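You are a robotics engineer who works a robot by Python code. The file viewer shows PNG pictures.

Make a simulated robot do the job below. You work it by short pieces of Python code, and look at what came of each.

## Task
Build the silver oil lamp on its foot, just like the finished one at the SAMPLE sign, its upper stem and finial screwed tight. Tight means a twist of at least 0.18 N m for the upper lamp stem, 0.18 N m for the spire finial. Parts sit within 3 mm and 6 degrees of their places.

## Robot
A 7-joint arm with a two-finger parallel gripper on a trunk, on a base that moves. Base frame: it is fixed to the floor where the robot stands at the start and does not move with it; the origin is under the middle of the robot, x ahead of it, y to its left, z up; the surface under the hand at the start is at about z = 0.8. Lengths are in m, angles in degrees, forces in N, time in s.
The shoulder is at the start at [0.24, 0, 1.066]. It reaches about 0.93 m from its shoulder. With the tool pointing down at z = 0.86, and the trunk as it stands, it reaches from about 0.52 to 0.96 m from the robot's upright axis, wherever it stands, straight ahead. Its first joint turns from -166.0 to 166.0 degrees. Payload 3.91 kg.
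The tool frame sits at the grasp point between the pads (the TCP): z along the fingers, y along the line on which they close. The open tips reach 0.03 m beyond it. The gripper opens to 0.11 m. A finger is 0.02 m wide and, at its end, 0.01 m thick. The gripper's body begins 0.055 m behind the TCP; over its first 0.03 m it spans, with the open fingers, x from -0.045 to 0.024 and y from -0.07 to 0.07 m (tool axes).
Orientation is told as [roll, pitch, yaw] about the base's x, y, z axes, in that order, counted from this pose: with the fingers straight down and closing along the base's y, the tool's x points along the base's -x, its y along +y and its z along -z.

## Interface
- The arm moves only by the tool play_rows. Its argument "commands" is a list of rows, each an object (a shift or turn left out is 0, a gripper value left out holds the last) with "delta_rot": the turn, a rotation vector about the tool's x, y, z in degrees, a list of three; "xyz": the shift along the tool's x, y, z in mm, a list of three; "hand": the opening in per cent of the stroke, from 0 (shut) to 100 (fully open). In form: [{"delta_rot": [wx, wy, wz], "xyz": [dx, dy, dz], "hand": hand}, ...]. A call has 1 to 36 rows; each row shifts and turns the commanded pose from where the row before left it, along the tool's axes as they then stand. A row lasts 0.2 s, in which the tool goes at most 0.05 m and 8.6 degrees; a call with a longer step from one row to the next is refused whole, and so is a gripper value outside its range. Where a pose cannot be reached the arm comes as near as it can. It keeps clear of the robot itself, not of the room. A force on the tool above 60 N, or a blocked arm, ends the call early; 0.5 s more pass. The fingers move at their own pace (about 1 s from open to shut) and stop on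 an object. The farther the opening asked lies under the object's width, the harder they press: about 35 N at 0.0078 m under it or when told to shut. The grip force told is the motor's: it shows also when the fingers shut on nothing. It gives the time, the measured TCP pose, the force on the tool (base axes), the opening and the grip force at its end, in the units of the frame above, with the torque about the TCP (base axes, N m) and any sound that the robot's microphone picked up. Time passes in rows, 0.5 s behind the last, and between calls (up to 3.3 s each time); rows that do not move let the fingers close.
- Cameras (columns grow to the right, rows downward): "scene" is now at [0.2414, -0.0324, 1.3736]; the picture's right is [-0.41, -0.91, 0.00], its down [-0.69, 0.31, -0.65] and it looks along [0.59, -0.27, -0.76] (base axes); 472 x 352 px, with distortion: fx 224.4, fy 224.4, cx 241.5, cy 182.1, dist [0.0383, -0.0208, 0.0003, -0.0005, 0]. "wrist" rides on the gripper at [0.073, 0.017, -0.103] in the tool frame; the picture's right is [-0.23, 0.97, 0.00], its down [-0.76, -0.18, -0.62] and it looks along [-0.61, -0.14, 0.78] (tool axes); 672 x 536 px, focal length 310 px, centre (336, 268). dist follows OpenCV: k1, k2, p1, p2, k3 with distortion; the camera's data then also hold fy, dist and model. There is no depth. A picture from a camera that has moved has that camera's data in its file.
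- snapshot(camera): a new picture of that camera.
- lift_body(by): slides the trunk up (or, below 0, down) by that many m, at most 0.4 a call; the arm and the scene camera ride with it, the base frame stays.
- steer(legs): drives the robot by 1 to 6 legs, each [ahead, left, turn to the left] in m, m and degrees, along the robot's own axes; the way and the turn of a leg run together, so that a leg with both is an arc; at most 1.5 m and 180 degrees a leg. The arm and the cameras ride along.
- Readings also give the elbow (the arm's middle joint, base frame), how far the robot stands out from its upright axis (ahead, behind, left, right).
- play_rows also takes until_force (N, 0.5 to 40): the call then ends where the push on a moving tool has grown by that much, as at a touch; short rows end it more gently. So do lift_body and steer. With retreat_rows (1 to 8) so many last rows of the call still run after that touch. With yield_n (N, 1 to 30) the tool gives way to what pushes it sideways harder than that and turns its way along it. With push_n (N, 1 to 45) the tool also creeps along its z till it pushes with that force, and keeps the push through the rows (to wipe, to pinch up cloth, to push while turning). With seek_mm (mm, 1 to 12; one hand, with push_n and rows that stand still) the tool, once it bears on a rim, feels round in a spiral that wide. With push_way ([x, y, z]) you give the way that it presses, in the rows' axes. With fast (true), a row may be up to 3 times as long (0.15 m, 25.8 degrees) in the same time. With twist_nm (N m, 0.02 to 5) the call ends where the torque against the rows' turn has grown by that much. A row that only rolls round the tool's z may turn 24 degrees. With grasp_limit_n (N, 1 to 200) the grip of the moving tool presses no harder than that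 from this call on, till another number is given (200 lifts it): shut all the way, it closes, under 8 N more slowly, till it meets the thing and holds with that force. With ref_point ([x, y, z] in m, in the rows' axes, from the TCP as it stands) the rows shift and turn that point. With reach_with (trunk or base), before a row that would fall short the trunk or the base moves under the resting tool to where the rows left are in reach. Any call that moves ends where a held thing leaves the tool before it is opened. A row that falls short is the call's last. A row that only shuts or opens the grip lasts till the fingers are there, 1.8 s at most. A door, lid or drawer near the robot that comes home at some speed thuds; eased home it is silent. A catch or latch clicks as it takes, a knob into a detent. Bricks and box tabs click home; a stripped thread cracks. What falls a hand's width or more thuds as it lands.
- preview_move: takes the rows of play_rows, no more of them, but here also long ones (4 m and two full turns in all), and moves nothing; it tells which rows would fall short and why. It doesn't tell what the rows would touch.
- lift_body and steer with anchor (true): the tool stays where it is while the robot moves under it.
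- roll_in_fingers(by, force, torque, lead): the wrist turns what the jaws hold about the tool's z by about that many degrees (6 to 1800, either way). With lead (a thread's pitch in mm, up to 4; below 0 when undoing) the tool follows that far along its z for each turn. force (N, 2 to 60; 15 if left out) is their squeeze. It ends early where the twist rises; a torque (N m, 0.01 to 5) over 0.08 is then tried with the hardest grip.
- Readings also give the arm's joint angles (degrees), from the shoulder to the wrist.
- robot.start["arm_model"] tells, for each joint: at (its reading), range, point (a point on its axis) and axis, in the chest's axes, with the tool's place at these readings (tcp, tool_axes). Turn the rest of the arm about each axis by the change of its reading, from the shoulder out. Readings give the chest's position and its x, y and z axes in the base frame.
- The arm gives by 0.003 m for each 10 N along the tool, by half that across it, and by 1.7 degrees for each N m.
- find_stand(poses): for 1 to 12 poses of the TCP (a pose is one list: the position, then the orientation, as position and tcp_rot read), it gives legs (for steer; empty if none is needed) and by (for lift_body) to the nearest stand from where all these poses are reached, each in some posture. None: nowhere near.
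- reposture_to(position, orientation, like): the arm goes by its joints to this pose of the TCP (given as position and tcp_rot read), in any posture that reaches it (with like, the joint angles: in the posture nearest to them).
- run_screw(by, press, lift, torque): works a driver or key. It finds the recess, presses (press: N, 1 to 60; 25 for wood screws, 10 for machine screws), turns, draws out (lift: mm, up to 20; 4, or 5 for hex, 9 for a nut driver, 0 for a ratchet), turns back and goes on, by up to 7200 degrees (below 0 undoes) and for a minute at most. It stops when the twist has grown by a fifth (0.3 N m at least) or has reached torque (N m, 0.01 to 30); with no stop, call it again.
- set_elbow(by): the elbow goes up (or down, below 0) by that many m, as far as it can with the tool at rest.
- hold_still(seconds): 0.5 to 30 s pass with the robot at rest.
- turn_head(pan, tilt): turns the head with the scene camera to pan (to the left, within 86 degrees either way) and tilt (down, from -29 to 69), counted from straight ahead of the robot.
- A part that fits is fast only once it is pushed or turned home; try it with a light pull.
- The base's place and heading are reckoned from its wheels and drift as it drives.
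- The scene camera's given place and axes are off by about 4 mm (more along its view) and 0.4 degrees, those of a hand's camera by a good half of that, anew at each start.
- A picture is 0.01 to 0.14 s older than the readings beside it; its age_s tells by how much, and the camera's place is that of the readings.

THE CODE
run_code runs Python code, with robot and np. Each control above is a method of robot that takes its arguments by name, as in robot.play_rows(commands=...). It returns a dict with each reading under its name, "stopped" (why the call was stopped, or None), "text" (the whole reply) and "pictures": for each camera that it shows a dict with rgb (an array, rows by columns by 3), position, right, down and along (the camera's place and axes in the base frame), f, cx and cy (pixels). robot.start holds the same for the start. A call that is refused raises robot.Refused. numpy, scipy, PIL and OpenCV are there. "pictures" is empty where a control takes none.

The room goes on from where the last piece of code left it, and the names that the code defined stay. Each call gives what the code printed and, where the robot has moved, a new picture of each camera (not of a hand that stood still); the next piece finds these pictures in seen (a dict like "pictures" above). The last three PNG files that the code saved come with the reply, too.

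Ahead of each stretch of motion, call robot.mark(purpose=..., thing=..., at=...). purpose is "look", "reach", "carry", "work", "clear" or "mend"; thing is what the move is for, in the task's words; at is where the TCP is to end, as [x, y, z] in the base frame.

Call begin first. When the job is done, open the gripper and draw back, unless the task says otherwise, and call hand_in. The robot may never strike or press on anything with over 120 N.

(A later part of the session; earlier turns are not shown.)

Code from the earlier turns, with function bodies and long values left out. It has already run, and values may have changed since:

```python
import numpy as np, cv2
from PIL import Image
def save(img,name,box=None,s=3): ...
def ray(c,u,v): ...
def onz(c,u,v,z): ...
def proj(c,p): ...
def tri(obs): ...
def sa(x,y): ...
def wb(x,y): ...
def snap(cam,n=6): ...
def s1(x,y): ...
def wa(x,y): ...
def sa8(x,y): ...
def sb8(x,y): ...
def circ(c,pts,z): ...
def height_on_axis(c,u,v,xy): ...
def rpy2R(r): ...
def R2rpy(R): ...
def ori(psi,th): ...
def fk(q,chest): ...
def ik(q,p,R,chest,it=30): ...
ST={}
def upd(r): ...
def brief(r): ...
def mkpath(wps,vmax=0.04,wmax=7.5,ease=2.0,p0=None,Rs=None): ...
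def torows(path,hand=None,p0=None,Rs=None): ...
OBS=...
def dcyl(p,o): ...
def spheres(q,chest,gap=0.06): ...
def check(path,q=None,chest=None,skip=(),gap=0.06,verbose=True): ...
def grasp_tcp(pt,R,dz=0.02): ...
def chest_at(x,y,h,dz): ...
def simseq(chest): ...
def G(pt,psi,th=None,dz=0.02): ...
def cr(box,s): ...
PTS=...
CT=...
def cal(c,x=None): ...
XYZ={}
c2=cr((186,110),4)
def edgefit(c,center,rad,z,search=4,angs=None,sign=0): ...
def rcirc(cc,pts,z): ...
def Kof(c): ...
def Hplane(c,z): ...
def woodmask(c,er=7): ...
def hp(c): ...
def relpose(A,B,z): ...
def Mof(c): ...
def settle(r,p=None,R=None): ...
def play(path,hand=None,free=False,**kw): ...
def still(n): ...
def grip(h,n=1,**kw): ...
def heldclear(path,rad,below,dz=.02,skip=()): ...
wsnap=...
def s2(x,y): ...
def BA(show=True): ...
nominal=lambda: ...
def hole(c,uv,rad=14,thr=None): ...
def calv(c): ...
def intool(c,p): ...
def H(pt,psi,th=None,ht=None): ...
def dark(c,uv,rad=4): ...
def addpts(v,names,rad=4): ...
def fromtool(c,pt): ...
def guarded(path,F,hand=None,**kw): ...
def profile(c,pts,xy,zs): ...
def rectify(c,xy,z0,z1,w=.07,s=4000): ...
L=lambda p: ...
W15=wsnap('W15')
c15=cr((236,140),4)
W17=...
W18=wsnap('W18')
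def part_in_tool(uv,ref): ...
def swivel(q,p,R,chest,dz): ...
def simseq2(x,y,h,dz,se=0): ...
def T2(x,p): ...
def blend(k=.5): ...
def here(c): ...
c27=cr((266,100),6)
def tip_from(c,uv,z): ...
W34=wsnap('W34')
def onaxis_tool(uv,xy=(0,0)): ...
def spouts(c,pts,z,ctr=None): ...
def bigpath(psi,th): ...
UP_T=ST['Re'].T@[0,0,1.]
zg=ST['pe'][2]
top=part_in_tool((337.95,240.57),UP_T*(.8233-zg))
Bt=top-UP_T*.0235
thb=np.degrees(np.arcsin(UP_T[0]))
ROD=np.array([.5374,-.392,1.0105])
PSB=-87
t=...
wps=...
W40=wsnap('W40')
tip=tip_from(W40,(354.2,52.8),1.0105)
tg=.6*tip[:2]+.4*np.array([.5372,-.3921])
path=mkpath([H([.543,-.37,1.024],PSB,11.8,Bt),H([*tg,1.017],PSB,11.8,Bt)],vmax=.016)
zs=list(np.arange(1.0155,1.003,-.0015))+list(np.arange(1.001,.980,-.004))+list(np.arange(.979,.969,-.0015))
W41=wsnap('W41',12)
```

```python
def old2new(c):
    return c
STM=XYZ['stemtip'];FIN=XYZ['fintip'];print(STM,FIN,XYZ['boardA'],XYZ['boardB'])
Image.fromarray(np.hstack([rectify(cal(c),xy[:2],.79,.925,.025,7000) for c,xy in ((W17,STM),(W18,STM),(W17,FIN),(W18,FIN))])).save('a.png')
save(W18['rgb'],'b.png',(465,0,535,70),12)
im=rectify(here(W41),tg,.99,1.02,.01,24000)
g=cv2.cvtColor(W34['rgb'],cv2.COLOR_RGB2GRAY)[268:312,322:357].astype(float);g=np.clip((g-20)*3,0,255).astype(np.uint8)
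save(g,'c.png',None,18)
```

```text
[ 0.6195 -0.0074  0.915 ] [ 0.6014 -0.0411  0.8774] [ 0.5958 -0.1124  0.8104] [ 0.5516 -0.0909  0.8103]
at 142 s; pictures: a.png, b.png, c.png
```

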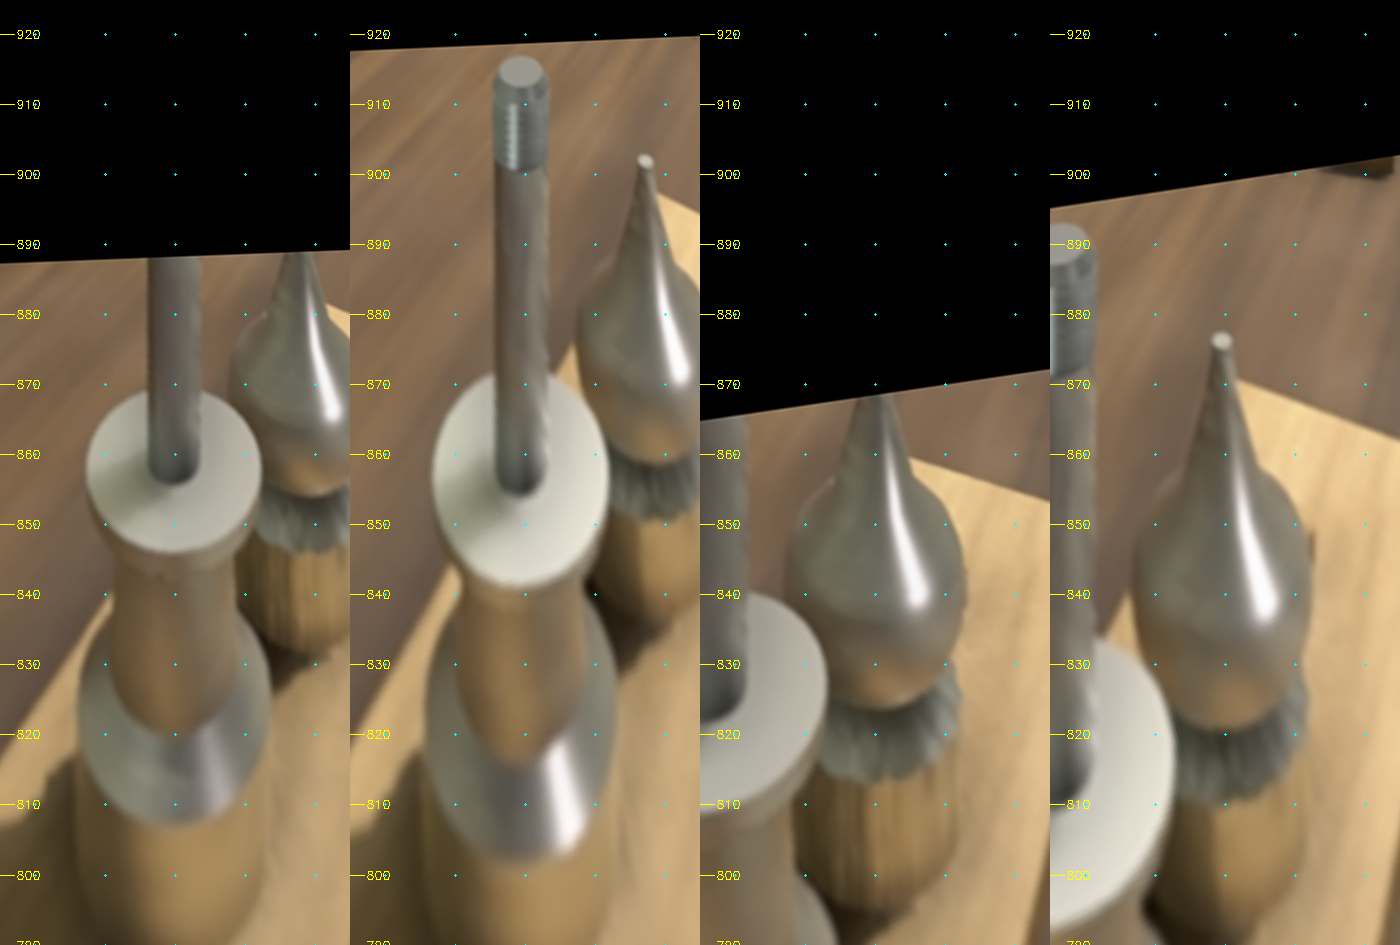

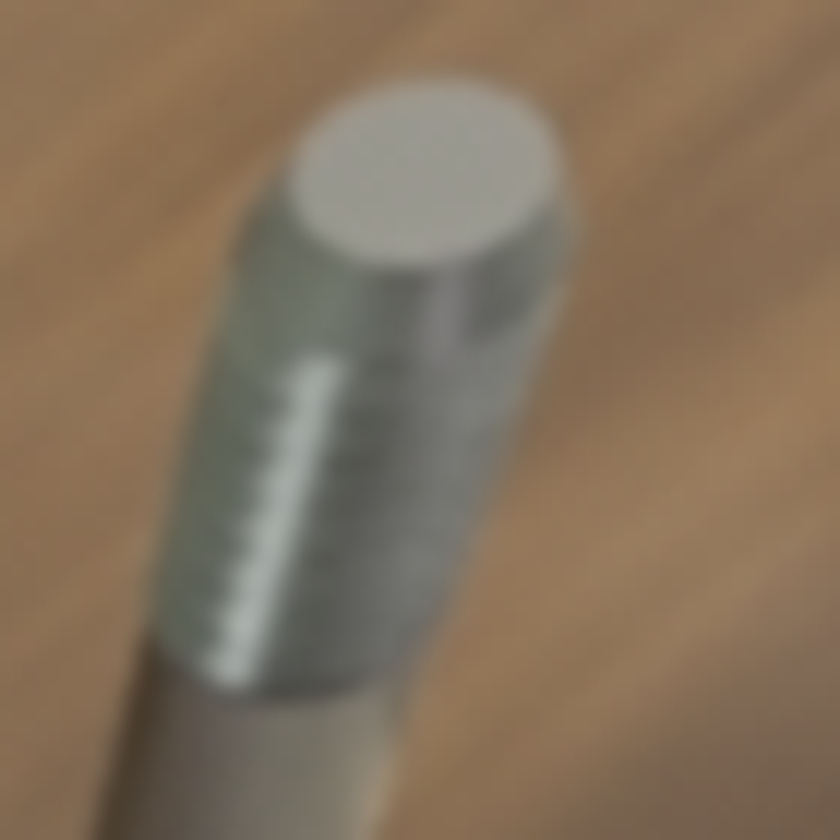

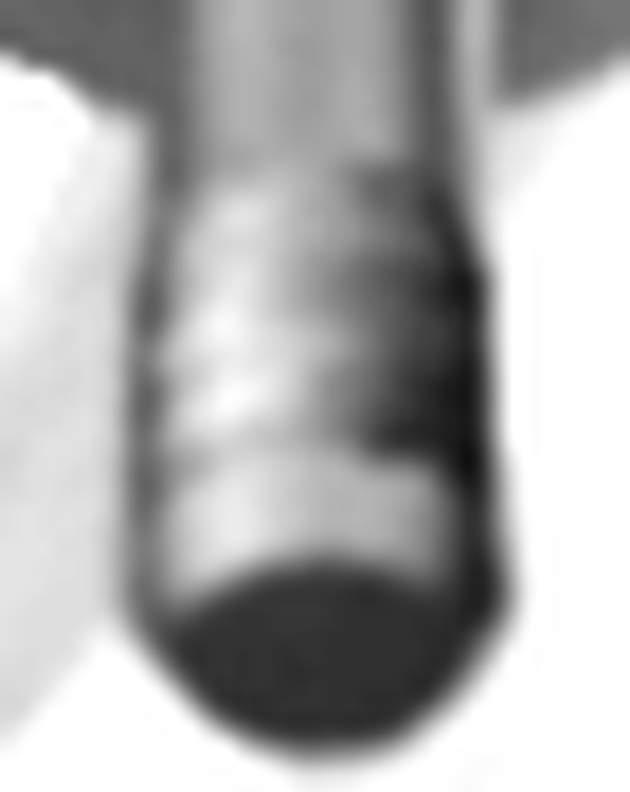

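```python
OBS['bb']=(.537,-.392,.066,.995);OBS['stem']=(*STM[:2],.005,.916);OBS['finial']=(*FIN[:2],.013,.878)
Rst=ori(62,0)
path=mkpath([(ST['p']+[0,0,.03],ST['R']),([.555,-.34,1.075],ori(-78,8)),([.60,-.15,1.07],ori(-10,2)),([.619,-.015,1.01],ori(55,0)),([*STM[:2],.955],Rst)],vmax=.036,wmax=8,ease=3)
q=check(path,gap=.04,skip=('rod',));p2=mkpath([([*STM[:2],.864],Rst)],p0=path[-1][0],Rs=Rst);check(p2,q,gap=.04)
t=robot.preview_move(commands=torows(path+p2))['text'];print(t)
if t.startswith('every'):
    robot.mark(purpose="clear",thing="big oil bowl of the lamp",at=[.555,-.34,1.075])
    r=grip(27)
    robot.mark(purpose="reach",thing="upper lamp stem",at=[*L(STM[:2]),.864])
    r=play(path,hand={4:36});W42=wsnap('W42');save(W42['rgb'],'a.png',(256,100,426,290),6)
    print((proj(cal(W42),[STM,[*STM[:2],.859],FIN])+.5-[256,100])*6)
```

```text
rows 24 ikerr 0.0000 q [-113.  114.  102.  131.   78.   66.  -98.] elbow [0.3303 0.1599 1.2989] [((-0.004, 'finger', 0), 'bb'), ((0.016, 'finger', 23), 'stem'), ((0.045, 'body', 22), 'torch'), ((0.054, 'finger', 23), 'finial')]
rows 4 ikerr 0.0000 q [-108.  107.  115.  129.   92.   60. -103.] elbow [0.3628 0.1716 1.2505] [((-0.001, 'body', 3), 'stem'), ((0.021, 'finger', 2), 'finial'), ((0.045, 'body', 0), 'torch'), ((0.149, 'body', 3), 'sample_bb')]
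every row is in reach
reading-cmd [-1.8  1.7  0.4] cam-cmd [-0.1 -0.1 -0.4] fk-cmd [-0.4  0.2 -1. ] rot [-0.11  0.04  0.29]
{'stopped': None, 'time_s': 142.8, 'position': [0.5356, -0.3884, 1.0129], 'tcp_rot': [0.1, 12.0, 93.5], 'wrist_force': [-0.4, 0.0, -0.4], 'ft_torque': [0.01, 0.01, -0.02], 'finger_gap': 0.0294, 'grip_force': 0.0, 'joint angles': [-59.8, 107.0, 84.9, 142.3, 79.4, 68.4, -19.4], 'elbow': [0.5932, 0.004, 1.2695], 'chest position': [0.2059, -0.1334, 1.1598]} {'mean force': [-0.03, 0.28, 0.13], "joints allow a turn about the tool's z of": [190.0, -150.0]}
reading-cmd [-0.8 -0.8 -2.5] cam-cmd [-0.7 -0.2 -2.2] fk-cmd [-0.6 -0.6 -2.3] rot [-0.17  0.3  -0.12]
{'stopped': None, 'time_s': 148.0, 'position': [0.6187, -0.0082, 0.9525], 'tcp_rot': [-0.2, -0.3, -118.1], 'wrist_force': [-0.2, -0.3, -0.6], 'ft_torque': [-0.01, 0.02, 0.01], 'finger_gap': 0.0396, 'grip_force': 0.1, 'joint angles': [-114.9, 104.0, 96.9, 131.2, 83.5, 75.8, -99.6], 'elbow': [0.3222, 0.1794, 1.2461], 'chest position': [0.2058, -0.1333, 1.16]} {"joints allow a turn about the tool's z of": [270.0, -70.0]}
[[495.7021 674.2504]
 [494.6314 428.4489]
 [566.5144 805.6152]]
at 148 s; pictures: scene, wrist, a.png
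```

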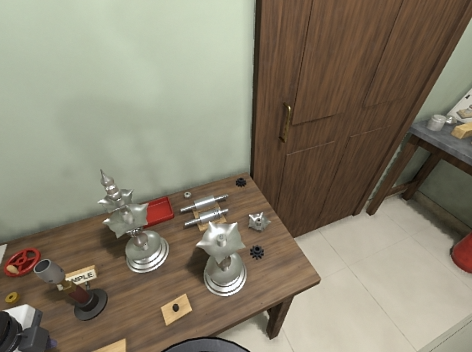

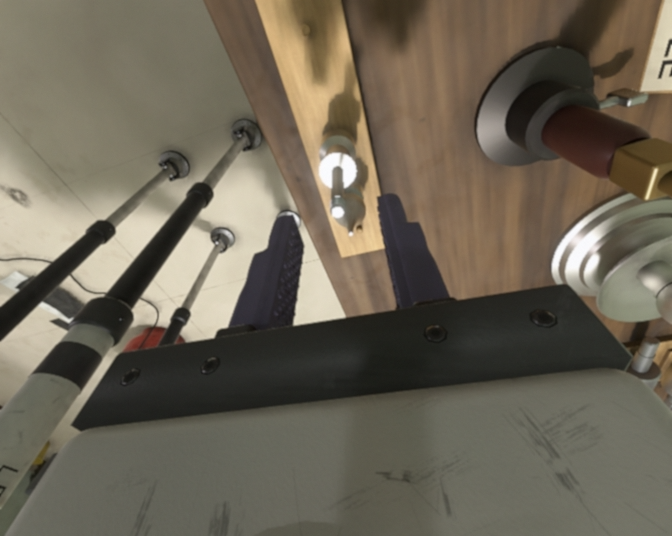

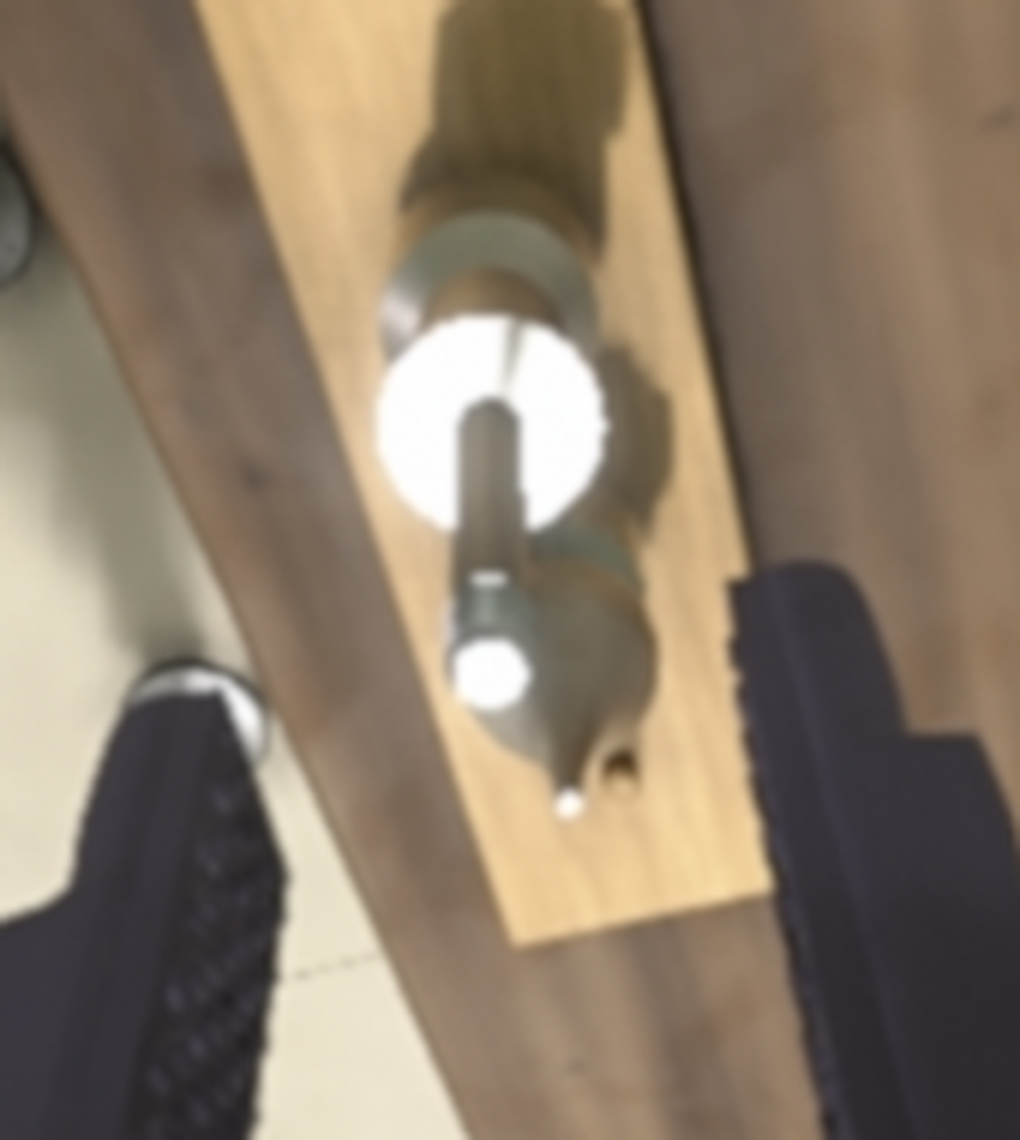

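```python
c42=cr((256,100),6)
PTS['stemtip']['W42']=c42(491,675);PTS['fintip']['W42']=c42(569,803);PTS['stemtip']['W18']=(465+425/12-.5,172/12-.5);PTS['boardB']['W42']=c42(515,947)
BA(['stemtip','fintip','boardB','rod'])
ST['p'][2]=ST['pe'][2];ST['R']=ST['Re']
s=tip_from(W42,c42(491,675),XYZ['stemtip'][2]);print(s,tip_from(W42,c42(490,427),.859))
path=mkpath([([*s[:2],.92],Rst),([*s[:2],.866],Rst)],vmax=.02)
r=play(path);W43=wsnap('W43',10);save(W43['rgb'],'a.png',(266,170,416,340),6)
def toolcam(c):
    d=cal(CT);d['rgb']=c['rgb'];return d
def edgefit_t(c,center,rad,z,search=4,angs=None,sign=0):
    d=dict(CT);d['rgb']=c['rgb'];return edgefit(d,center,rad,z,search,angs,sign)
```

```text
w [-1.1732 -0.7976 -3.9645] [ 0.096   0.0381 -0.1932] sd [0.2186 0.4069 0.6675] [0.0639 0.054  0.0716]
s [-1.1973 -2.5842  0.4461] [ 0.1649 -0.302  -0.3188] fing [0.0091 0.0301 0.0009]
{'S0': [0.1, 0.1, -0.1], 'S1': [0.3, -0.2, 0.3], 'S2': [-0.1, 0.2, -0.1], 'S3': [0.1, 0.1, -0.0], 'S7': [-0.1, 0.0, 0.0], 'W0': [0.2, 0.2, 0.8], 'W1': [-0.4, -0.0, 0.4], 'W10': [0.4, 0.3, -0.2], 'W11': [0.1, 0.0, -0.3], 'W13': [-0.1, -0.1, 0.9], 'W15': [0.3, 0.4, -0.2], 'W18': [-0.5, -0.2, 0.1], 'W19': [-0.3, -0.2, 0.2], 'W2': [0.1, 0.1, 0.4], 'W21': [-0.0, -0.2, 0.1], 'W22': [-0.0, 0.1, 0.0], 'W23': [0.8, -0.1, -1.3], 'W27': [-0.6, -0.2, -0.1], 'W30': [0.5, 0.4, 0.2], 'W35': [0.1, -0.6, -0.4], 'W4': [-0.4, -0.2, -0.6], 'W42': [0.0, 0.1, -0.0], 'W5': [-0.3, -0.3, -0.5], 'W6': [-0.0, -0.1, -0.2], 'W8': [0.5, 0.5, 0.3], 'W9': [-1.1, -0.1, 0.2]}
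stemtip [ 0.6195 -0.0069  0.9155] [0.4 0.6 0.8] {'S0': [-0.2, -1.0], 'W0': [0.0, -0.0], 'W15': [0.1, 0.0], 'W42': [0.1, -0.2], 'W18': [0.1, -0.0]}
fintip [ 0.6015 -0.0412  0.8772] [0.4 0.7 1. ] {'S0': [-0.0, 0.1], 'W0': [0.2, -0.0], 'W4': [0.0, -0.1], 'W15': [-0.1, 0.0], 'W42': [-0.1, 0.4]}
boardB [ 0.5517 -0.0911  0.8101] [0.5 0.8 1.2] {'S0': [-0.4, -0.2], 'S1': [-0.1, 0.3], 'W0': [0.0, 0.2], 'W4': [0.2, -0.7], 'W15': [0.2, 0.3], 'W42': [-0.1, -0.2]}
rod [ 0.5366 -0.3924  1.0108] [0.4 0.6 0.7] {'S0': [0.0, 0.0], 'S3': [0.0, -0.1], 'W9': [-0.3, -0.1], 'W10': [-0.1, -0.0], 'W19': [0.1, -0.1], 'W13': [0.0, 0.1], 'W27': [0.2, -0.0]}
[ 0.6202 -0.0062  0.9155] [ 0.6199 -0.0063  0.859 ]
reading-cmd [-1.4  0.5  1. ] cam-cmd [-0.8  1.1  0.8] fk-cmd [-0.6  0.2  0.6] rot [ 0.27 -0.03  0.28]
{'stopped': None, 'time_s': 149.6, 'position': [0.6188, -0.0057, 0.867], 'tcp_rot': [0.0, 0.4, -117.7], 'wrist_force': [-0.7, 0.4, 0.0], 'ft_torque': [0.01, -0.02, 0.01], 'finger_gap': 0.0396, 'grip_force': 0.1, 'joint angles': [-111.7, 98.0, 109.4, 129.3, 96.4, 70.0, -102.7], 'elbow': [0.3419, 0.1848, 1.1997], 'chest position': [0.2059, -0.1333, 1.16]} {"joints allow a turn about the tool's z of": [270.0, -70.0]}
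at 150 s; pictures: scene, wrist, a.png
```

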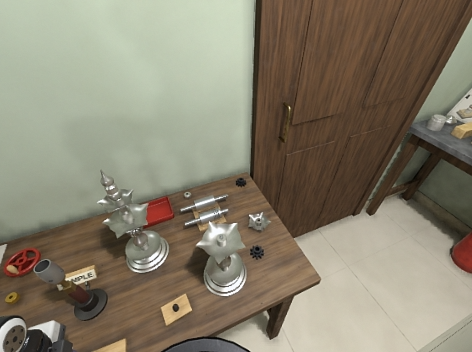

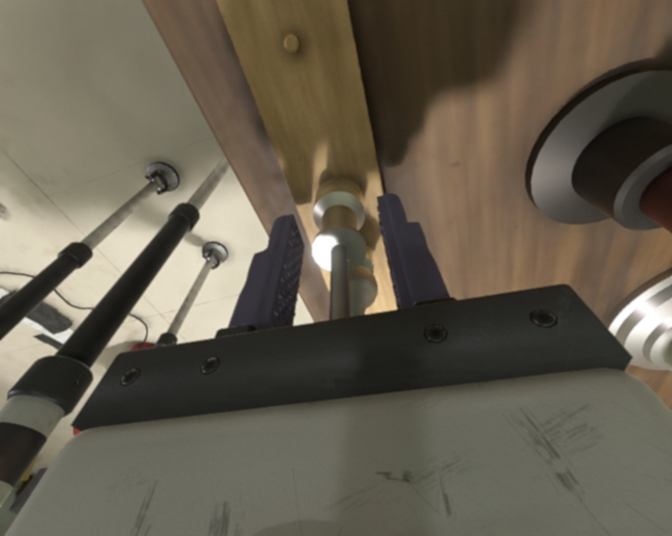

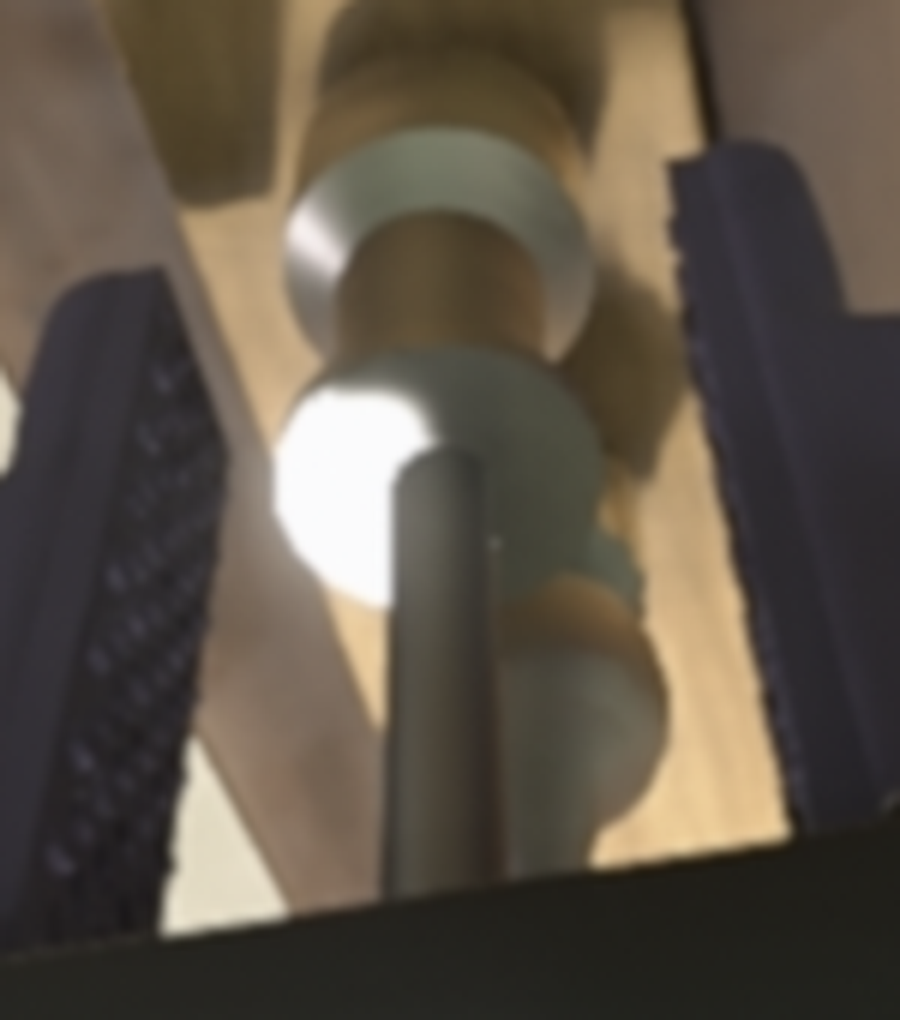

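```python
c43=cr((266,170),6)
fl,e=tri([(calv(W42),*c42(490,427)),(calv(W18),*c2(1110,123)),(calv(W15),*c15(879,129))]);print(fl,e)
pts=[c43(*p) for p in [(273,480),(440,347),(606,480),(385,607),(330,385),(560,388),(310,565),(550,585)]]
ctc=cal(CT)
for z in (.007,.008,.009): print(z,rcirc(ctc,pts,z)*1e3)
print('W42 flange r',rcirc(calv(W42),[c42(*p) for p in [(376,425),(490,314),(604,425),(450,528),(535,528)]],fl[2]))
print('W15 flange r',rcirc(calv(W15),[c15(*p) for p in [(785,128),(975,128),(879,208),(850,54)]],fl[2]))
pts2=[c43(*p) for p in [(283,265),(440,125),(597,265),(325,172),(555,170),(320,355),(560,355)]]
for z in (.040,.042,.044): print(z,rcirc(ctc,pts2,z)*1e3)
print(ST['Re'].T@[0,0,1.],ST['pe'])
```

```text
[ 0.6194 -0.0068  0.8594] [array([0. , 0.1]), array([ 0.1, -0.3]), array([-0.2,  0.3])]
0.007 [-1.8433  0.0787 12.2316]
0.008 [-2.5363 -0.0691 12.3402]
0.009 [-3.2293 -0.2169 12.4488]
W42 flange r [ 0.6193 -0.0069  0.0125]
W15 flange r [ 0.6195 -0.0073  0.0125]
0.04 [-1.8025  0.1942 13.7906]
0.042 [-2.8734 -0.033  13.9799]
0.044 [-3.9443 -0.2601 14.1693]
[ 0.0043 -0.0017 -1.    ] [ 0.6191 -0.0054  0.8669]
at 150 s; pictures: none, as the robot has not moved
```

```python
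p1=ST['p']+ST['R']@[-.0021,0,.002]
r=play([(p1,ST['R'])]);W44=wsnap('W44',10);save(W44['rgb'],'a.png',(266,170,416,340),6)
print(relpose(W43,W44,.80))
for z in (.038,.040):
    print(z,edgefit_t(W44,np.array([-.001,0,0]),.0139,z,search=3,angs=np.arange(-100,101,8))[0]*1e3)
for z in (.005,.006):
    print(z,edgefit_t(W44,np.array([-.0005,0,0]),.0124,z,search=3)[0]*1e3)
```

```text
reading-cmd [-1.1  0.6  1.4] cam-cmd [0.1 1.1 1.9] fk-cmd [-0.4  0.1  0.7] rot [ 0.22 -0.12  0.3 ]
{'stopped': None, 'time_s': 150.1, 'position': [0.6181, -0.0074, 0.8654], 'tcp_rot': [0.0, 0.4, -117.6], 'wrist_force': [1.0, -0.9, -0.1], 'ft_torque': [0.0, 0.01, 0.04], 'finger_gap': 0.0396, 'grip_force': 0.0, 'joint angles': [-111.5, 97.9, 109.7, 129.5, 96.8, 69.9, -103.2], 'elbow': [0.3409, 0.1822, 1.1964], 'chest position': [0.2059, -0.1334, 1.16]} {"joints allow a turn about the tool's z of": [270.0, -70.0]}
(array([ 0.0204,  0.1705, -0.4435]), array([-0.0101,  0.0307,  0.0243]), 36294, np.float64(0.4646595395838139))
0.038 [ 0.3473 -0.2708 13.648 ]
0.04 [-0.6681 -0.5027 13.8178]
0.005 [ 0.5638 -0.282  12.2884]
0.006 [-0.1068 -0.423  12.4099]
at 150 s; pictures: scene, wrist, a.png
```

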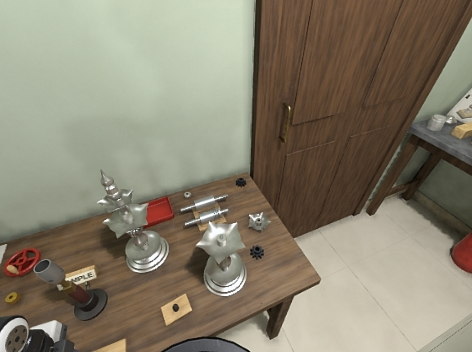

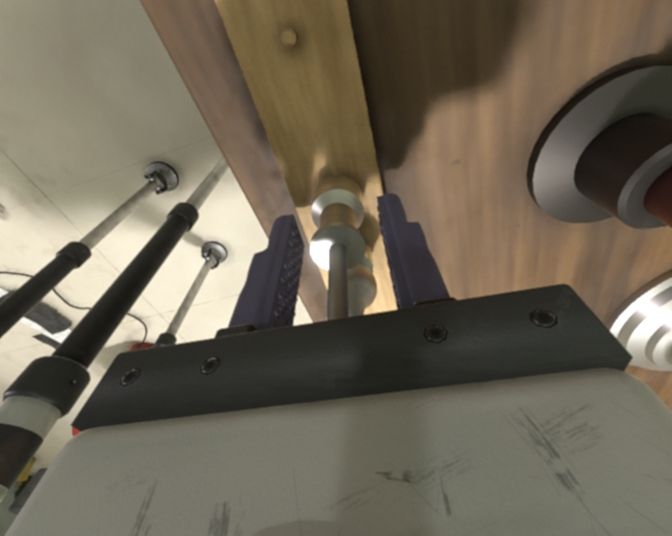

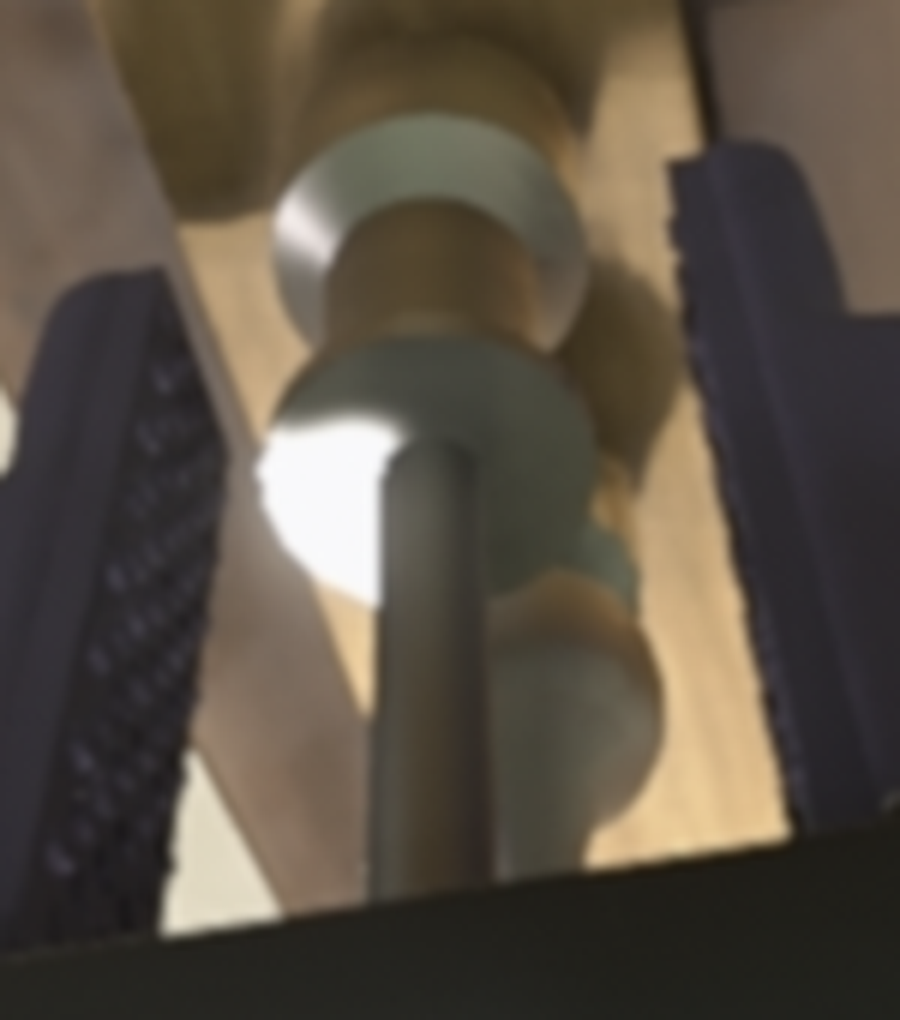

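```python
def stemfit(c):
    a=edgefit_t(c,np.array([-.0002,0,0]),.0124,.0062,search=3)[0]*1e3;b=edgefit_t(c,np.array([-.0004,0,0]),.0138,.0396,search=3,angs=np.arange(-100,101,8))[0]*1e3
    print('collar',a,'base',b)
stemfit(W44)
r=grip(0,n=3,grasp_limit_n=25);W45=wsnap('W45',10);stemfit(W45);zg=ST['pe'][2]
robot.mark(purpose="carry",thing="upper lamp stem",at=[.537,-.392,1.063])
r=play(mkpath([(ST['p']+[0,0,.02],ST['R'])],vmax=.01));W46=wsnap('W46',10);stemfit(W46);save(W46['rgb'],'a.png',(266,150,416,330),6)
```

```text
collar [-0.0836 -0.4538 12.4942] base [-0.4836 -0.4497 13.8036]
reading-cmd [-1.   0.5  1.4] cam-cmd [0.2 0.9 2. ] fk-cmd [-0.2 -0.2  0.4] rot [ 0.2  -0.18  0.3 ]
{'stopped': None, 'time_s': 151.9, 'position': [0.6182, -0.0075, 0.8654], 'tcp_rot': [0.1, 0.4, -117.6], 'wrist_force': [0.0, -0.8, -0.3], 'ft_torque': [-0.03, 0.04, -0.02], 'finger_gap': 0.0233, 'grip_force': 20.6, 'joint angles': [-111.5, 97.8, 109.7, 129.5, 96.9, 69.9, -103.3], 'elbow': [0.3409, 0.1822, 1.1964], 'chest position': [0.2059, -0.1334, 1.16]} {'mean force': [0.24, 0.14, 0.05], "joints allow a turn about the tool's z of": [270.0, -70.0]}
collar [-0.1481 -0.3164 12.2953] base [-0.8176 -0.5391 14.1501]
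reading-cmd [-1.7  1.1  1. ] cam-cmd [-0.4  1.7  1.3] fk-cmd [-0.5  0.9  0.7] rot [ 0.11 -0.2   0.21]
{'stopped': None, 'time_s': 153.2, 'position': [0.6175, -0.0069, 0.885], 'tcp_rot': [0.0, 0.2, -117.7], 'wrist_force': [-0.4, -0.4, -0.9], 'ft_torque': [-0.04, 0.01, -0.02], 'finger_gap': 0.0233, 'grip_force': 20.6, 'joint angles': [-112.4, 99.6, 107.0, 130.3, 93.9, 70.9, -102.5], 'elbow': [0.336, 0.1859, 1.2092], 'chest position': [0.206, -0.1333, 1.16]} {"joints allow a turn about the tool's z of": [270.0, -70.0]}
collar [-0.3653 -0.3895 12.4617] base [-0.4933 -0.5571 13.7834]
at 153 s; pictures: scene, wrist, a.png
```

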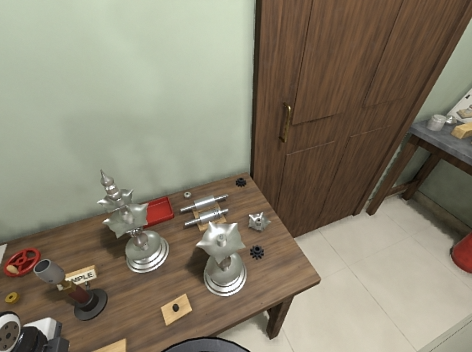

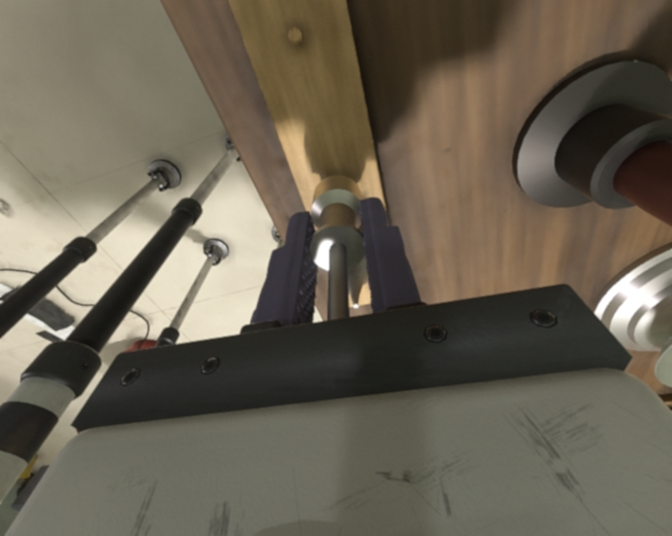

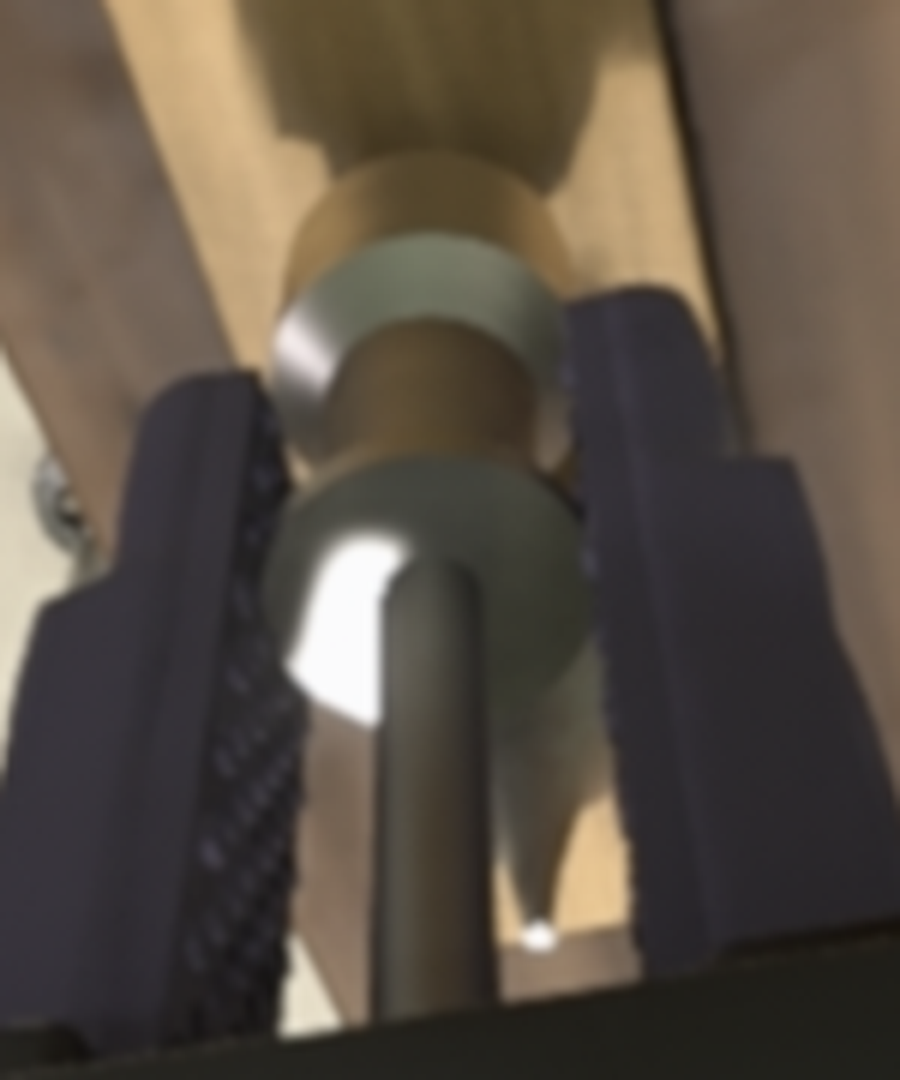

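```python
Bt=np.array([-.0004,-.0003,.0555]);Rsc=ori(50,0)
path=mkpath([(ST['p']+[0,0,.07],ST['R']),([.61,-.07,1.05],ori(60,0)),([.575,-.26,1.11],ori(54,0)),([.5374,-.392,1.117],Rsc)],vmax=.028,wmax=5,ease=4)
q=check(path,gap=.024,skip=('stem',));heldclear(path,.014,0,.0555,skip=('stem',))
t=robot.preview_move(commands=torows(path))['text'];print(t)
if t.startswith('every'):
    r=play(path);OBS.pop('stem');W47=wsnap('W47',10);stemfit(W47);save(W47['rgb'],'a.png',(266,100,406,290),6);print((proj(cal(W47),XYZ['rod'])+.5-[266,100])*6)
```

```text
rows 23 ikerr 0.0001 q [ -57.  123.   73.  131.   54.   80. -148.] elbow [ 0.5604 -0.0337  1.3668] [((0.016, 'finger', 0), 'finial'), ((0.045, 'body', 0), 'torch'), ((0.076, 'finger', 21), 'rod'), ((0.088, 'finger', 18), 'bb')]
held [((0.011, 0), 'finial'), ((0.051, 20), 'rod'), ((0.064, 17), 'bb'), ((0.099, 7), 'torch')]
every row is in reach
reading-cmd [-1.2  0.5 -0.3] cam-cmd [0.3 0.3 1.3] fk-cmd [ 0.4 -0.9 -0.4] rot [-0.01 -0.18  0.36]
{'stopped': None, 'time_s': 158.1, 'position': [0.5362, -0.3915, 1.1167], 'tcp_rot': [0.1, 0.2, -129.4], 'wrist_force': [0.5, 0.2, -0.1], 'ft_torque': [-0.01, -0.04, 0.0], 'finger_gap': 0.0233, 'grip_force': 20.3, 'joint angles': [-53.4, 113.1, 70.2, 130.9, 60.2, 88.9, -154.8], 'elbow': [0.5957, -0.0357, 1.3136], 'chest position': [0.2058, -0.1335, 1.1594]} {"joints allow a turn about the tool's z of": [330.0, -20.0]}
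collar [-0.163  -0.3408 12.2008] base [-0.8066 -0.4208 13.9887]
[[430.6499 408.6298]]
at 158 s; pictures: scene, wrist, a.png
```

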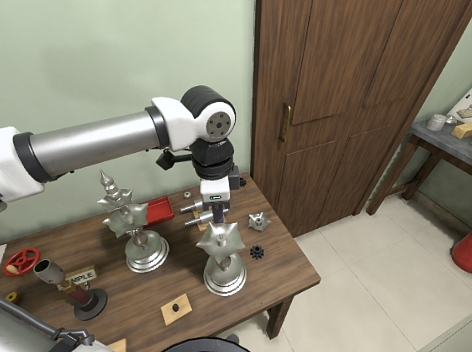

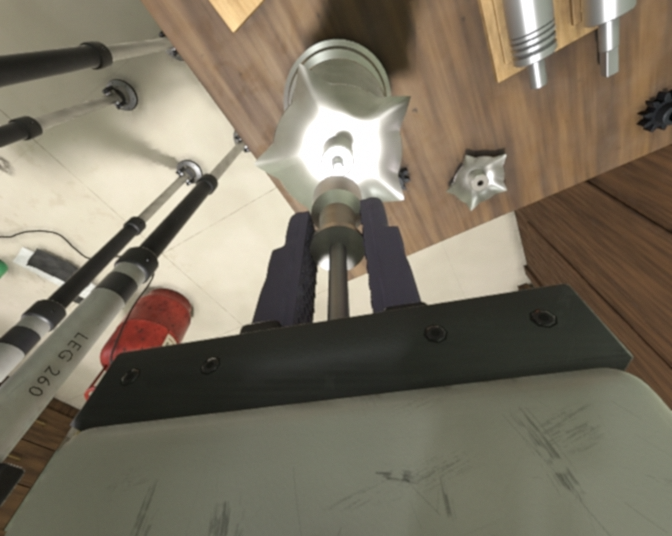

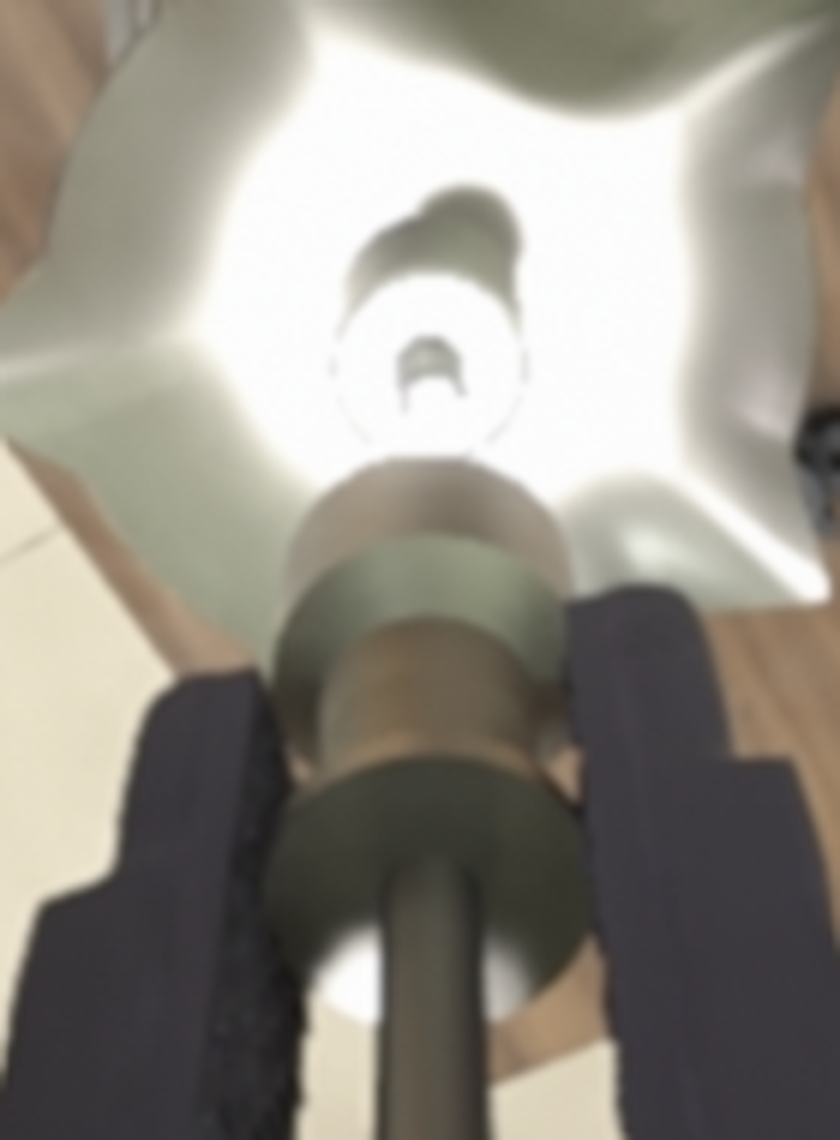

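```python
tip=tip_from(W47,c27(434,402),1.0107);print(tip,tip_from(W47,c27(431,368),.999))
t47=[(256.5,164.5),(300.5,64.5),(410,96.5),(404,200)]
print(spouts(here(W47),t47,.992))
tg=.6*tip[:2]+.4*np.array([.5373,-.3922])
path=mkpath([H([*tg,1.04],50,0,Bt),H([*tg,1.0145],50,0,Bt)],vmax=.016)
r=play(path);W48=wsnap('W48',10);save(W48['rgb'],'a.png',(216,50,456,290),5);save(W47['rgb'],'b.png',(216,50,456,290),5)
```

```text
[ 0.5376 -0.3924  1.0107] [ 0.5373 -0.3923  0.999 ]
(array([ 0.5373, -0.394 ,  0.0622]), array([131.2,  60.1, -11. , -84.6]), array([59.2, 60.1, 61. , 59.4]), array([0.0622, 0.0639, 0.0622, 0.0622]))
reading-cmd [-0.3 -0.6  0.3] cam-cmd [-0.3  0.4 -0.3] fk-cmd [-0.  -0.9 -0.7] rot [-0.03 -0.14  0.37]
{'stopped': None, 'time_s': 159.4, 'position': [0.5377, -0.3928, 1.0703], 'tcp_rot': [0.1, 0.1, -129.4], 'wrist_force': [-0.2, -0.4, -1.0], 'ft_torque': [0.0, -0.01, 0.03], 'finger_gap': 0.0233, 'grip_force': 20.7, 'joint angles': [-52.6, 111.3, 77.1, 134.2, 66.1, 84.1, -156.2], 'elbow': [0.603, -0.0369, 1.2985], 'chest position': [0.206, -0.1334, 1.1594]} {"joints allow a turn about the tool's z of": [330.0, -20.0]}
at 159 s; pictures: scene, wrist, a.png, b.png
```

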